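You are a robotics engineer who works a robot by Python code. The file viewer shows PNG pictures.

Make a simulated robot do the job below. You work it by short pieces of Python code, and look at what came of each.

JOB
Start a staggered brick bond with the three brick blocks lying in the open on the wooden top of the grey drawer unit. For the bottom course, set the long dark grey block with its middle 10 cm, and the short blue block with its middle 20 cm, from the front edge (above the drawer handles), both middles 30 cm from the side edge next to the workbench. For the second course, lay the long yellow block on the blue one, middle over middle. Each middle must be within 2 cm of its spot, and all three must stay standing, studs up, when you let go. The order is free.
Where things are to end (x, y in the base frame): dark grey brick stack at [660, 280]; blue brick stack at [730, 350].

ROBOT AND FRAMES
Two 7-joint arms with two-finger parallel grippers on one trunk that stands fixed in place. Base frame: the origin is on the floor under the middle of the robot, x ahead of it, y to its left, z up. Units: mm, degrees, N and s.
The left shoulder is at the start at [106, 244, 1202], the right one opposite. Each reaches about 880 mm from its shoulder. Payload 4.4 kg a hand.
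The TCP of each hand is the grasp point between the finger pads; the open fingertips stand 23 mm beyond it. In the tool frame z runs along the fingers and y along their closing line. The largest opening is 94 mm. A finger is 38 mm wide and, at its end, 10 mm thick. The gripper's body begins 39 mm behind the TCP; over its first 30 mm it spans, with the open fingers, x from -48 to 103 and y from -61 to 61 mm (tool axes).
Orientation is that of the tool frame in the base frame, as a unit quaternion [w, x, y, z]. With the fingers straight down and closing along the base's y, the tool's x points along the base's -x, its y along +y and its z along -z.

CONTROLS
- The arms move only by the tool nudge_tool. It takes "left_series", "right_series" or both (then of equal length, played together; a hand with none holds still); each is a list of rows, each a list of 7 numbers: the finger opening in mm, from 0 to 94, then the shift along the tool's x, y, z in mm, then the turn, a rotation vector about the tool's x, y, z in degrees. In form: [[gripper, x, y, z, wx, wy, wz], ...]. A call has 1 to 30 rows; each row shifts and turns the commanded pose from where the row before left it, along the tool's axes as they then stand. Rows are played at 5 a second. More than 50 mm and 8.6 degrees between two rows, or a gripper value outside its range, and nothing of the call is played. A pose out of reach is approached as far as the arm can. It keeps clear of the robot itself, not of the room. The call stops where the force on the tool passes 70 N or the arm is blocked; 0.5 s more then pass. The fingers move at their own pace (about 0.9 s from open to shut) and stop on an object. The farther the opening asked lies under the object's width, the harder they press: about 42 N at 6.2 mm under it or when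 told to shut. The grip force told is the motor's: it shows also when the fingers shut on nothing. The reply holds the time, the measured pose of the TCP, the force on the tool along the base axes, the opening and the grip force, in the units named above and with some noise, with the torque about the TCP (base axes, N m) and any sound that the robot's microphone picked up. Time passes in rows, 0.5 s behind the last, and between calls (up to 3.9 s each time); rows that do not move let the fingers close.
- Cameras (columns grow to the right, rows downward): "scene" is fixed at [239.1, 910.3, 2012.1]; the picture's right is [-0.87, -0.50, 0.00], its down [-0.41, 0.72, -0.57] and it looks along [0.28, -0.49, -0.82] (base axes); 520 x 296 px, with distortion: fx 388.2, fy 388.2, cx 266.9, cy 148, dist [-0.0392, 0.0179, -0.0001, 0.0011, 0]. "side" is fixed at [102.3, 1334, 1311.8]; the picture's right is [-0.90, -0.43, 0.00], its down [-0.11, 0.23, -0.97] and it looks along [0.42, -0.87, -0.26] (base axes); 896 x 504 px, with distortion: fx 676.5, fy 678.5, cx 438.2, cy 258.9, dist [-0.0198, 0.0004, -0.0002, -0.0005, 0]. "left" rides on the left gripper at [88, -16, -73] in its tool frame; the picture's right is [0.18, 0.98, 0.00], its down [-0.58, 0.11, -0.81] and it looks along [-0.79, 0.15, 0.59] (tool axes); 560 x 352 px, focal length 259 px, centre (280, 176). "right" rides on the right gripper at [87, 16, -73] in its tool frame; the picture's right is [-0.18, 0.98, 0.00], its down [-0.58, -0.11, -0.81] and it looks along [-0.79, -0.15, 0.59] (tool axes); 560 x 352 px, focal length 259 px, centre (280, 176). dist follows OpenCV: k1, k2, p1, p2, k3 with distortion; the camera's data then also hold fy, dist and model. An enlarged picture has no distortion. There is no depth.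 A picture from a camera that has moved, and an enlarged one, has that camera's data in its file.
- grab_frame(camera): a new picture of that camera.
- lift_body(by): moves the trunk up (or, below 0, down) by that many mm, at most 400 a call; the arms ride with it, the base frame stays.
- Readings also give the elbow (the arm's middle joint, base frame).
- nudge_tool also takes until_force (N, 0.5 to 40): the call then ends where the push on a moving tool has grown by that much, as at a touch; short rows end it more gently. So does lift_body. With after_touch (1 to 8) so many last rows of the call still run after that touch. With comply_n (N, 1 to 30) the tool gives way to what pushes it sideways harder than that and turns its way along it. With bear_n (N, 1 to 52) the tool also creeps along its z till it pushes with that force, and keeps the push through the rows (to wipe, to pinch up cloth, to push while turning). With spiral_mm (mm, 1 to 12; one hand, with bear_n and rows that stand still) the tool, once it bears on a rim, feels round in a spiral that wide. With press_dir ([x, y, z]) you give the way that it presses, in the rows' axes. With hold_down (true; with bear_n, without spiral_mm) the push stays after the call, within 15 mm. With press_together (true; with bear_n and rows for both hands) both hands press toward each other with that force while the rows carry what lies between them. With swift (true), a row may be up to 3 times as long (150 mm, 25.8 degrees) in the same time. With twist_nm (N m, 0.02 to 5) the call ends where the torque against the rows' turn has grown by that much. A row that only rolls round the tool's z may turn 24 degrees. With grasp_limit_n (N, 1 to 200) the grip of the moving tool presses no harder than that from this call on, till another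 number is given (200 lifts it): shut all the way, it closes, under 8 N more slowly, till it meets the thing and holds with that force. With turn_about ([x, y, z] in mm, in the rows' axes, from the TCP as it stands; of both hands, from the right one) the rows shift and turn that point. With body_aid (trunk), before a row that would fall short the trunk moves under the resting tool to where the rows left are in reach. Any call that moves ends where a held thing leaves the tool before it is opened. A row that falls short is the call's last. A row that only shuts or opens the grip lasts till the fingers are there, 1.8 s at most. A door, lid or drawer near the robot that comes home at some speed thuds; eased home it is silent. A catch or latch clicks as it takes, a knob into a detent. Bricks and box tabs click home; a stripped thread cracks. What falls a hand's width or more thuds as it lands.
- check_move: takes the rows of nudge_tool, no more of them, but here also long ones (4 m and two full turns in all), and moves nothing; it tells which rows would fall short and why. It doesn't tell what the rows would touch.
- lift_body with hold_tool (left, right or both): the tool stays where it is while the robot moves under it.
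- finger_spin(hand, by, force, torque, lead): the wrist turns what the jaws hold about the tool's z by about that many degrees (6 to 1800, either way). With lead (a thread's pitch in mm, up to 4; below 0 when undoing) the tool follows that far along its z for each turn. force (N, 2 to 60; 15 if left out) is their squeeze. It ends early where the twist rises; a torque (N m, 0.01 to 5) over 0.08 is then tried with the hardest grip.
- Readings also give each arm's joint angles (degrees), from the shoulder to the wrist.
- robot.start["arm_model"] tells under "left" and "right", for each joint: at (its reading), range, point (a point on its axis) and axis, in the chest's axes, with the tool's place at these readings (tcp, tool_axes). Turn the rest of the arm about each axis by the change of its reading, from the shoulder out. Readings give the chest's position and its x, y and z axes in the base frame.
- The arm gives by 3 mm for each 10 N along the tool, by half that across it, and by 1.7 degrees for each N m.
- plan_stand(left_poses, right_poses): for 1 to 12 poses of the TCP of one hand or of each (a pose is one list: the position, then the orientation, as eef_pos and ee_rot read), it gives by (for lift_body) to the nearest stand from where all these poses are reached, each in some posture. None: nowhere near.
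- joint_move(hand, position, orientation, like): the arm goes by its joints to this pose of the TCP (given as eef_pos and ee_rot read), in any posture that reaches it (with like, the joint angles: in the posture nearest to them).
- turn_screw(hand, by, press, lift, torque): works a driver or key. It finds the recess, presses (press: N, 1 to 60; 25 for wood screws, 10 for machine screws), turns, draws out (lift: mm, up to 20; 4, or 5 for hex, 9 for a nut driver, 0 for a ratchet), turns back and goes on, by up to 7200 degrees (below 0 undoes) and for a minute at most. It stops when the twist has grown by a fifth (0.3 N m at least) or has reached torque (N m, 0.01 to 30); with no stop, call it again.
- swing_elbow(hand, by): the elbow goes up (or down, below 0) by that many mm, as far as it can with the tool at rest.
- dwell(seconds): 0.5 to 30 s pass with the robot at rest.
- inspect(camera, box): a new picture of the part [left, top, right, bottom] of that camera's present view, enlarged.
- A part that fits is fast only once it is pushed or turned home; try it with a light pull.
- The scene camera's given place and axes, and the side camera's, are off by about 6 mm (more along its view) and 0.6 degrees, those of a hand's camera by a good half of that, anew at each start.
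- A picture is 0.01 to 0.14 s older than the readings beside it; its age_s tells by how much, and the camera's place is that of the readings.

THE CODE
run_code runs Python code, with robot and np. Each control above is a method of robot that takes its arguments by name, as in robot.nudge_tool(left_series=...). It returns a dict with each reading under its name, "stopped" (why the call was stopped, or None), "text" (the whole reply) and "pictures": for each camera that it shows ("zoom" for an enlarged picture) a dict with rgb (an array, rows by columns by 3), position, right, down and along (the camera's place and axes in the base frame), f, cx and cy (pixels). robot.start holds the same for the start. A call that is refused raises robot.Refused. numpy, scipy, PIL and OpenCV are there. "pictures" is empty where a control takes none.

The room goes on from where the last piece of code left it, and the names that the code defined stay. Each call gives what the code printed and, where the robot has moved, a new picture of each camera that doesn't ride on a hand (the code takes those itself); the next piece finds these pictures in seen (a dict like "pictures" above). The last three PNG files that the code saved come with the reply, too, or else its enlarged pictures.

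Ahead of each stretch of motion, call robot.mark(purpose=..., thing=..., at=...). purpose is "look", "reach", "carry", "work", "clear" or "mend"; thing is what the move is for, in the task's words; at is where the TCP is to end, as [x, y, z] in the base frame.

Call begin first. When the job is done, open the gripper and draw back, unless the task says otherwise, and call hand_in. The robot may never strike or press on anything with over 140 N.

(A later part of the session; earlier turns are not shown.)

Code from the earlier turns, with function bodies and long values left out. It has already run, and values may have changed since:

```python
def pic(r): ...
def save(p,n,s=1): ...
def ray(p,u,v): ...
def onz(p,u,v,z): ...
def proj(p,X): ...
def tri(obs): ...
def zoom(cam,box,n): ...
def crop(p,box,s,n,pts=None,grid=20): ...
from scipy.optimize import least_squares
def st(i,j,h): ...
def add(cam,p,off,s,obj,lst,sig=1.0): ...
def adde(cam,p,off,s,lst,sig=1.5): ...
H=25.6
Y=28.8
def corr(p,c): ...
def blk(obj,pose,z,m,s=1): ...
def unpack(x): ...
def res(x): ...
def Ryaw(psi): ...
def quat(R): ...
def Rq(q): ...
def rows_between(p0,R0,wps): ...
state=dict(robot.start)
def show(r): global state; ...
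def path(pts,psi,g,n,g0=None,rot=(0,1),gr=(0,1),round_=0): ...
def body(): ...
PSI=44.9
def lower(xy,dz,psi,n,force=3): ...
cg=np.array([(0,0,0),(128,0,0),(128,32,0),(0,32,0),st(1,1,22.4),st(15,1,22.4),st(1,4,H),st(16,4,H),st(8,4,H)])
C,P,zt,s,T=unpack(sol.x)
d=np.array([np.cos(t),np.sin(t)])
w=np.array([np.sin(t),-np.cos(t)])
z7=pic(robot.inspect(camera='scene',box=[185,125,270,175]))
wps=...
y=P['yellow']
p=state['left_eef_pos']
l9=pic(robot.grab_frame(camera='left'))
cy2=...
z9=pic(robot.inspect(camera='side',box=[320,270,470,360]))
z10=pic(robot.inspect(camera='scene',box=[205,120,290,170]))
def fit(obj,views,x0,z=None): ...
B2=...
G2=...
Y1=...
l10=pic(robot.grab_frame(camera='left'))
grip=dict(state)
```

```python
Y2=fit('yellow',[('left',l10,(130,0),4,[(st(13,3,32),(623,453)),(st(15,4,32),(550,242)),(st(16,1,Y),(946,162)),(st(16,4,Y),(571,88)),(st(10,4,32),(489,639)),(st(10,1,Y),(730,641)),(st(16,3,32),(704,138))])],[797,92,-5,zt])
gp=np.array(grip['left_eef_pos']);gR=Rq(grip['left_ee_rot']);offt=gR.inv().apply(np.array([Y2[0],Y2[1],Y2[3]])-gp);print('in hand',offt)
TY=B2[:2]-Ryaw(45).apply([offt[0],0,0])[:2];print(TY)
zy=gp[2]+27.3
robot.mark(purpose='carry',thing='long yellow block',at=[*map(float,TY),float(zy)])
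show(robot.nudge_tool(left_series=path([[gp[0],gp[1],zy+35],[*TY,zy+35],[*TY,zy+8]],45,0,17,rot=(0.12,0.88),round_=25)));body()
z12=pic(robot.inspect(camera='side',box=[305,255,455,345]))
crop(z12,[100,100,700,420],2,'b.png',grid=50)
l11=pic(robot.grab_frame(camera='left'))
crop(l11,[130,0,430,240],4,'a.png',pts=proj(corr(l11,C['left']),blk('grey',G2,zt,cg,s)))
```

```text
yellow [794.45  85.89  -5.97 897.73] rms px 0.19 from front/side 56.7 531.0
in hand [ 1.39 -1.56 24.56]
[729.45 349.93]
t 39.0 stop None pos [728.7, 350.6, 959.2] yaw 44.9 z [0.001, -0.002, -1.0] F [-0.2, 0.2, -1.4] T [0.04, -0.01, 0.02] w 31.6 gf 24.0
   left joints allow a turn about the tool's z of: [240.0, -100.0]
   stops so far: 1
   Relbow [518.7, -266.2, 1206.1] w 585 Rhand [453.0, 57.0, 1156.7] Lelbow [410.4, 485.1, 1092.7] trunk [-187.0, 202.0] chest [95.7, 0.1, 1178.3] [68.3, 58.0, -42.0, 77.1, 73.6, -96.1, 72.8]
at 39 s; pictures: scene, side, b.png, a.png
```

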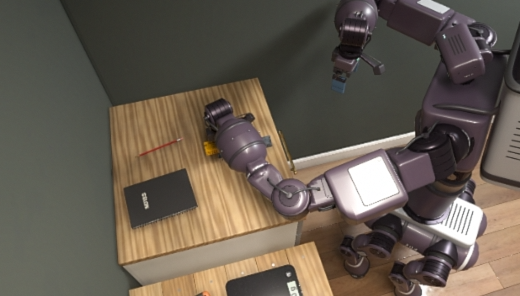

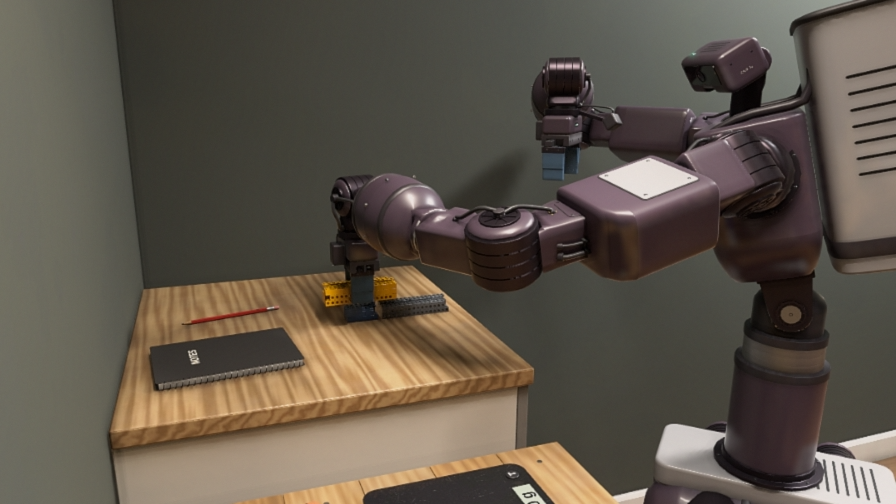

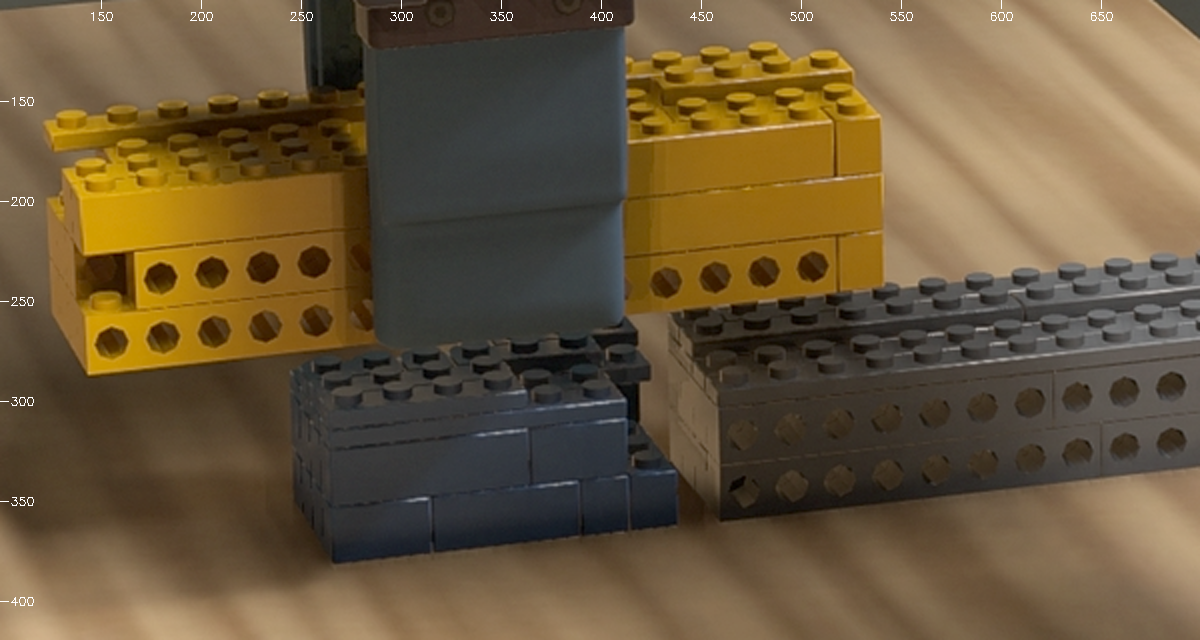

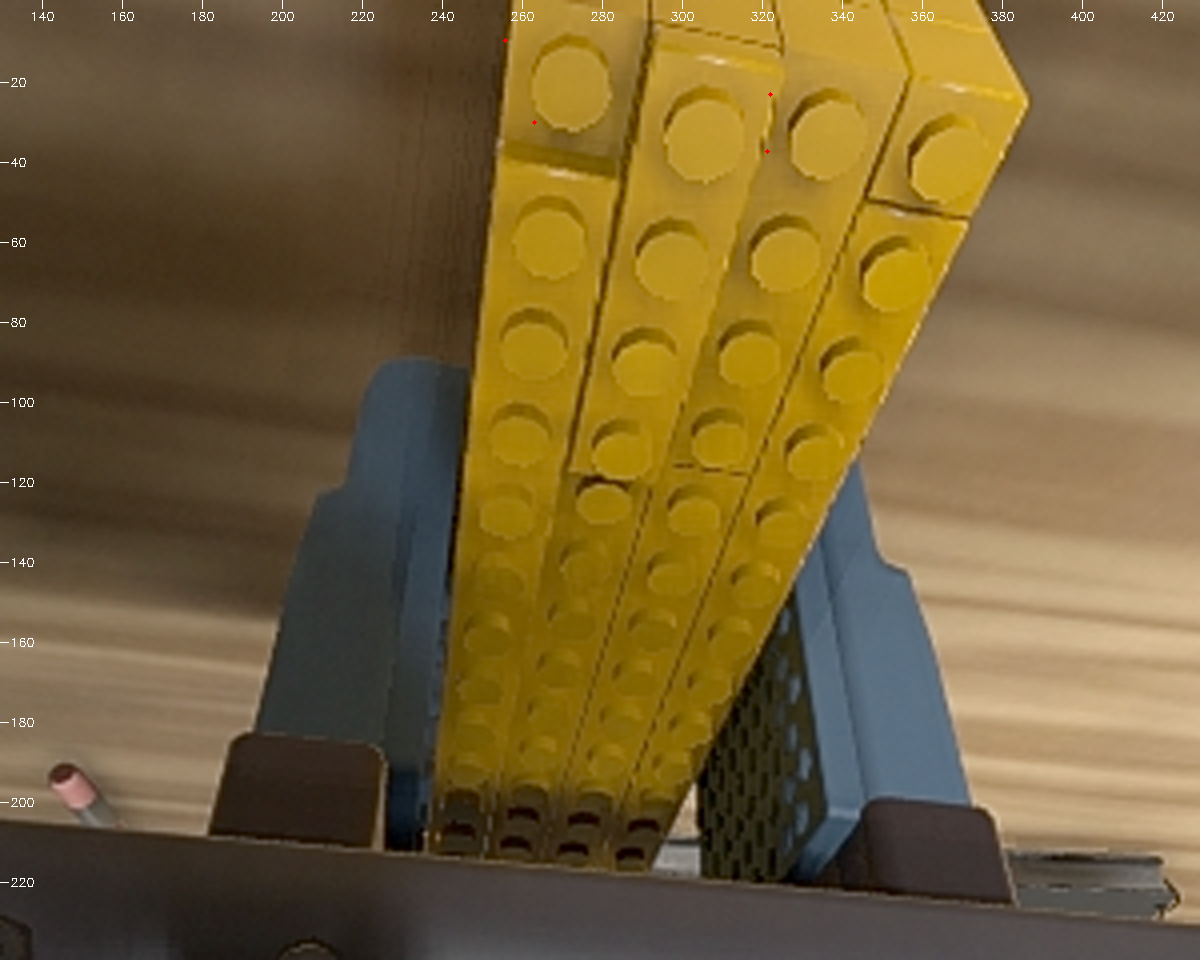

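```python
Y3=fit('yellow',[('side',z12,(100,100),2,[((0,0,0),(88,375)),((128,0,0),(883,287)),(st(1,1,Y),(100,178)),(st(16,1,Y),(851,101)),(st(1,4,32),(71,115)),(st(15,4,32),(762,46))])],[728,349,45,934])
Y3=fit('yellow',[('side',z12,(100,100),2,[((0,0,0),(88,375)),((128,0,0),(883,287)),(st(1,1,Y),(100,178)),(st(16,1,Y),(851,101)),(st(1,4,32),(71,115)),(st(15,4,32),(762,46))])],[728,349,45],state['left_eef_pos'][2]-25.3)
z13=pic(robot.inspect(camera='scene',box=[180,120,265,170]))
crop(z13,[110,90,250,230],6,'c.png',pts=proj(corr(z13,C['scene']),blk('yellow',B2,934,cy2,s)))
```

```text
yellow [726.63 354.44  45.69 935.07] rms px 0.43 from front/side 198.6 293.1
yellow [728.63 351.33  45.48] rms px 0.59 from front/side 197.8 296.8
at 39 s; pictures: c.png
```

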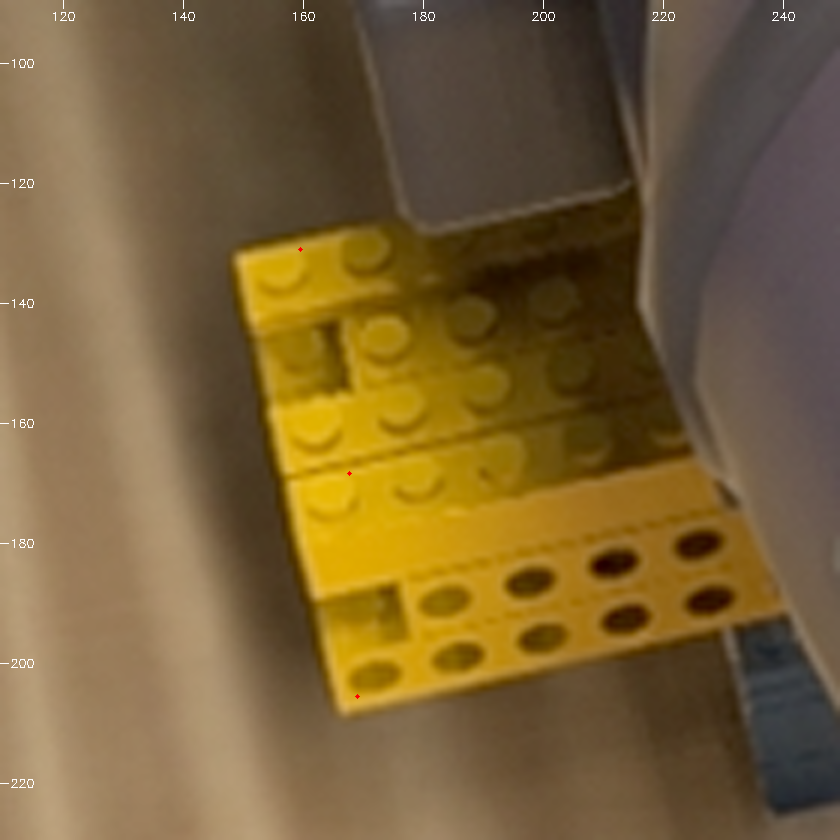

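```python
p=state['left_eef_pos']
show(lower([p[0]-0.2,p[1]-2.3],15,45,7))
z14=pic(robot.inspect(camera='side',box=[305,255,455,345]))
crop(z14,[100,100,700,420],2,'b.png',grid=50)
```

```text
t 41.0 stop stopped in row 7 (left hand): the force on the tool changed by as much as was asked; the commanded pose now lies on the row's line, as far along as the tool got pos [729.2, 346.9, 948.9] yaw 44.9 z [0.0, 0.0, -1.0] F [-0.9, -0.5, 0.5] T [0.0, 0.03, 0.01] w 31.6 gf 23.6
   left joints allow a turn about the tool's z of: [240.0, -100.0]
   stops so far: 1
   stopped in row 7 (left hand): the force on the tool changed by as much as was asked; the commanded pose now lies on the row's line, as far along as the tool got
at 41 s; pictures: scene, side, b.png
```

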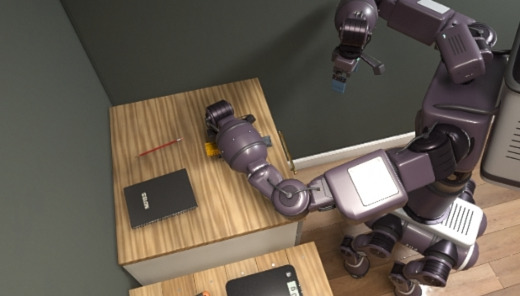

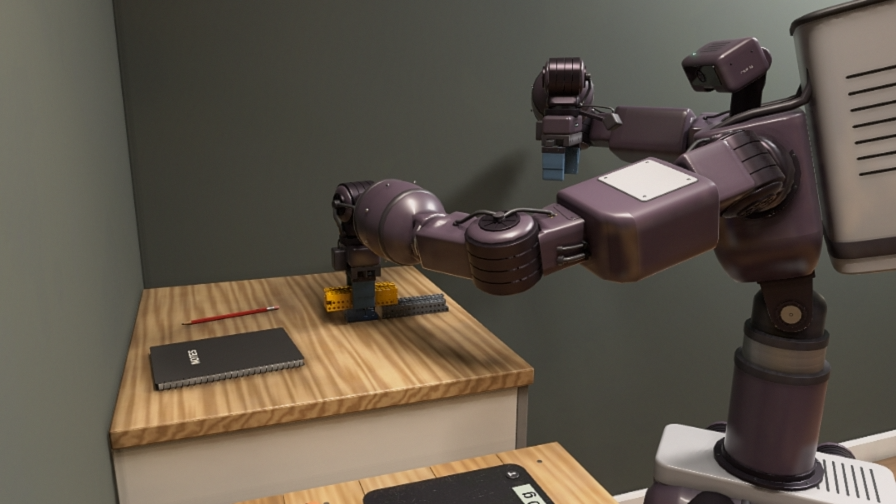

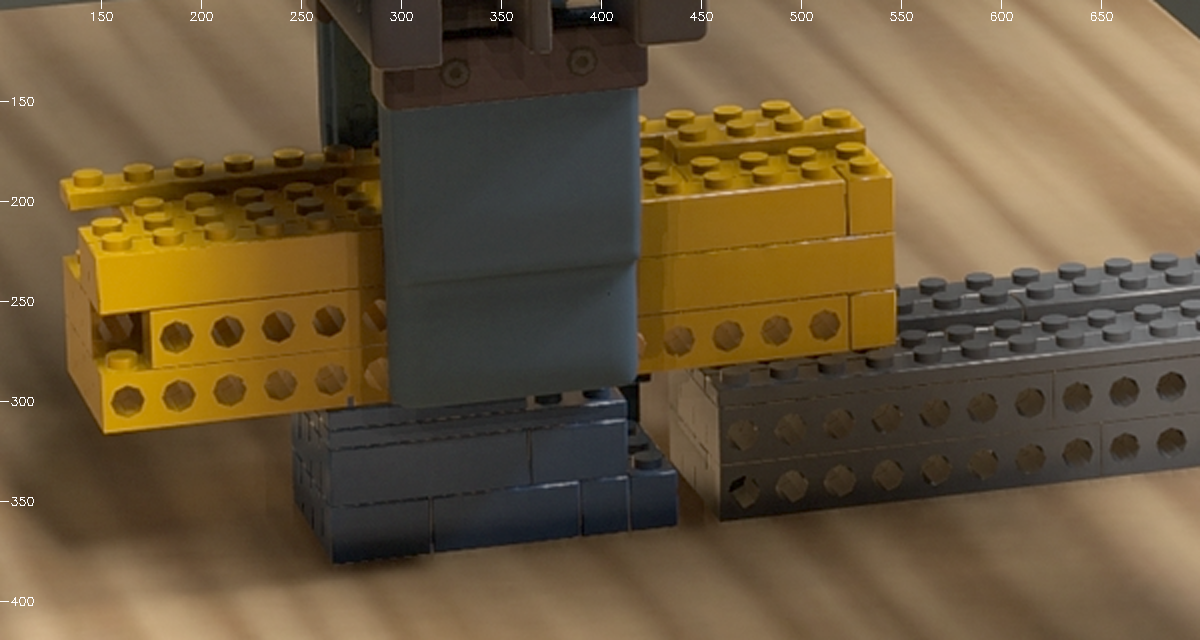

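```python
robot.mark(purpose='clear',thing='long yellow block',at=[610,410,1090])
show(robot.nudge_tool(left_series=[[75,0,0,0,0,0,0]]))
p=state['left_eef_pos']
show(robot.nudge_tool(left_series=path([[p[0],p[1],1050],[610,410,1090]],45,94,11,round_=35)));body()
z15=pic(robot.inspect(camera='side',box=[310,260,460,345]))
crop(z15,[50,80,850,400],2,'a.png',grid=50)
z16=pic(robot.inspect(camera='scene',box=[195,115,280,170]))
crop(z16,[50,60,470,260],3,'b.png')
l12=pic(robot.grab_frame(camera='left'));save(l12,'c.png',2)
```

```text
t 42.0 stop None pos [729.2, 346.9, 948.9] yaw 44.9 z [0.0, 0.0, -1.0] F [-0.9, 0.6, -0.2] T [0.01, 0.0, -0.01] w 75.0 gf 0.0
   left joints allow a turn about the tool's z of: [240.0, -100.0]
   stops so far: 1
t 44.7 stop None pos [608.3, 408.9, 1087.7] yaw 44.9 z [0.0, 0.0, -1.0] F [-0.2, 0.7, 0.5] T [0.0, 0.0, -0.02] w 93.6 gf 0.0
   left joints allow a turn about the tool's z of: [250.0, -90.0]
   stops so far: 1
   Relbow [516.1, -266.5, 1206.4] w 583 Rhand [453.1, 56.9, 1156.4] Lelbow [310.1, 574.8, 1182.1] trunk [-186.0, 202.0] chest [96.2, -0.6, 1179.0] [63.2, 82.3, -33.6, 101.7, 91.6, -101.3, 79.3]
at 45 s; pictures: scene, side, a.png, b.png, c.png
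```

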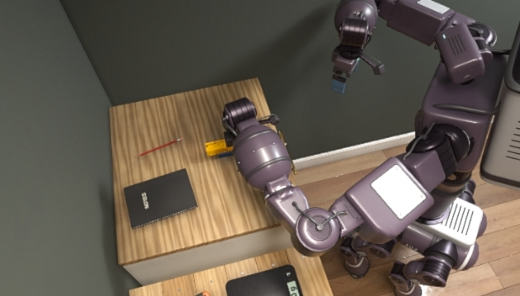

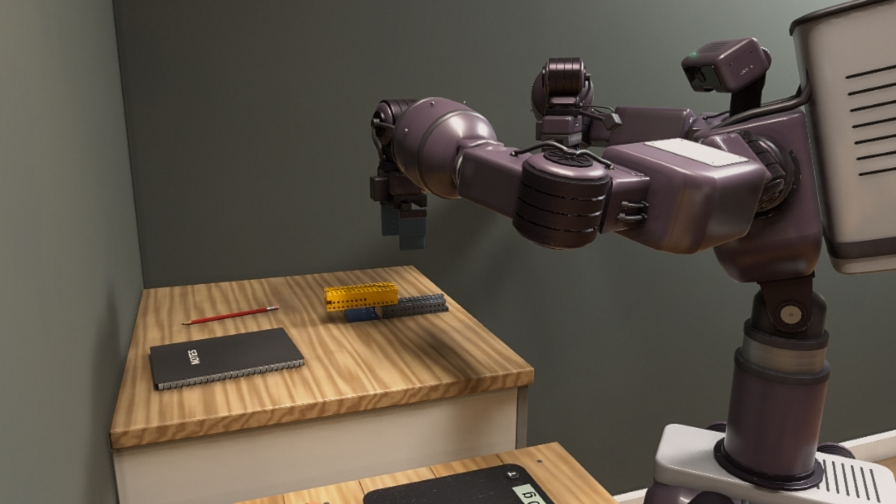

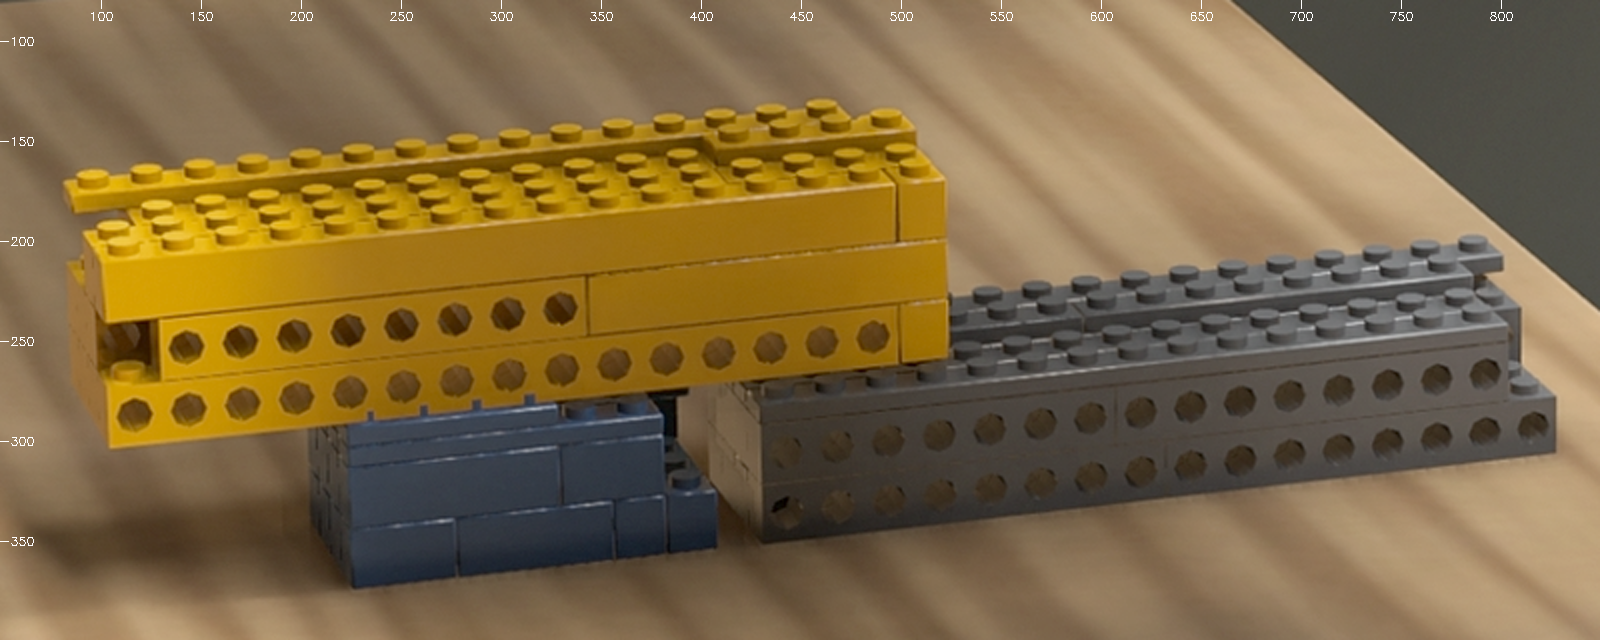

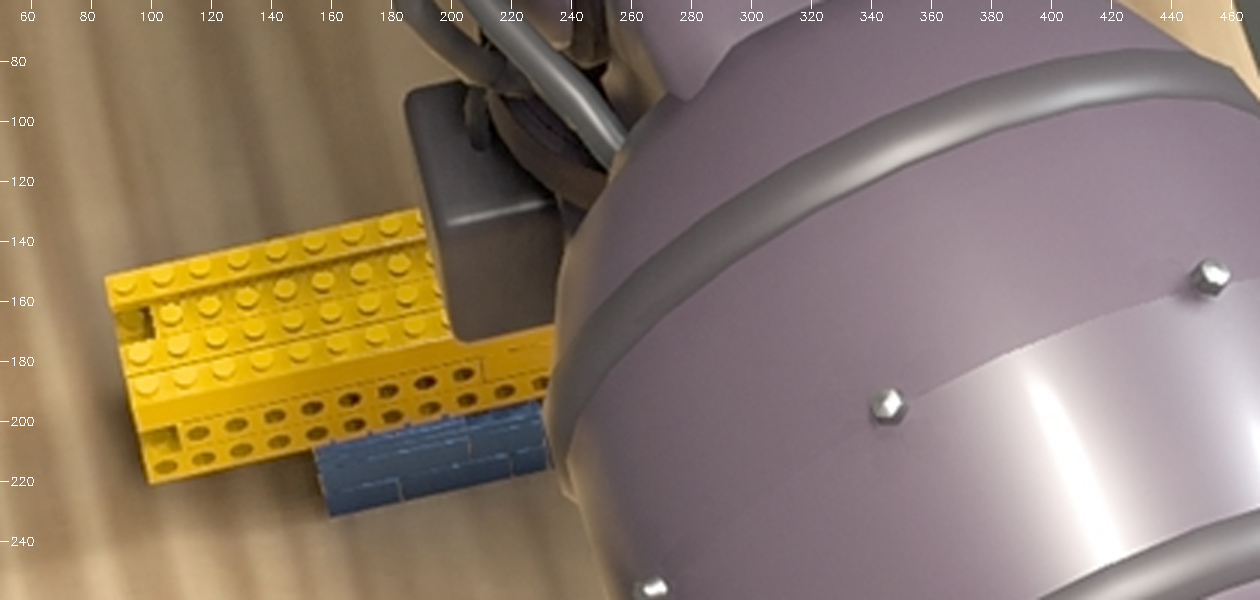

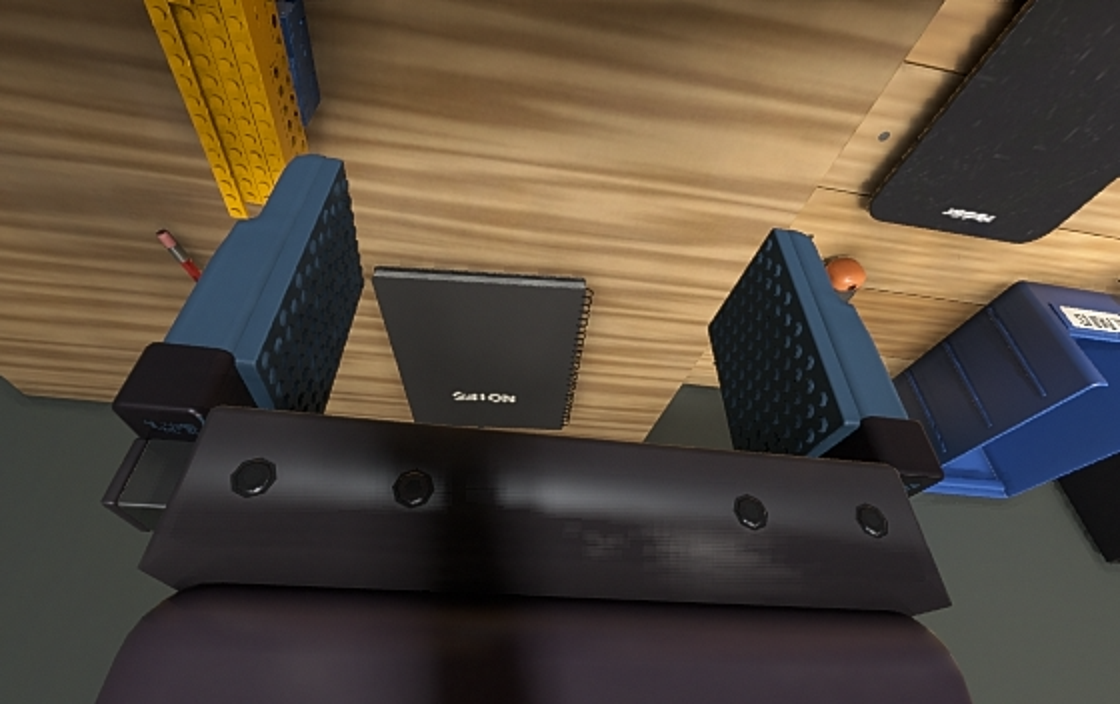

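```python
Yf=fit('yellow',[('side',z15,(50,80),2,[((0,0,0),(109,448)),((128,0,0),(948,356)),(st(1,1,Y),(121,241)),(st(16,1,Y),(914,163)),(st(1,4,32),(92,175)),(st(15,4,32),(821,104))]),('scene',z16,(50,60),3,[((0,0,0),(150,483)),(st(1,1,Y),(147,383)),(st(1,4,32),(124,284))])],[728,349,45,924])
Bf=fit('blue',[('side',z15,(50,80),2,[((0,0,0),(353,588)),((56,0,0),(717,547)),(st(7,1,9.6),(685,475))]),('scene',z16,(50,60),3,[((0,0,0),(331,517))])],[728,349,45],zt)
Gf=fit('grey',[('side',z15,(50,80),2,[((0,0,0),(764,543)),((128,0,0),(1556,452)),(st(16,4,H),(1473,240)),(st(15,1,22.4),(1474,310))])],[660,280,45],zt)
print(np.linalg.norm(Yf[:2]-Bf[:2]),Yf[3]-zt)
```

```text
yellow [728.69 347.51  44.76 923.24] rms px 0.56 from front/side 195.1 299.5
blue [729.05 347.8   44.72] rms px 0.74 from front/side 195.6 299.5
grey [658.94 278.41  44.84] rms px 0.68 from front/side 97.0 299.1
0.4653924423078264 26.2815008175387
at 45 s; pictures: none, as the robot has not moved
```

Request:
hand_in()

```text
Handed in.
```

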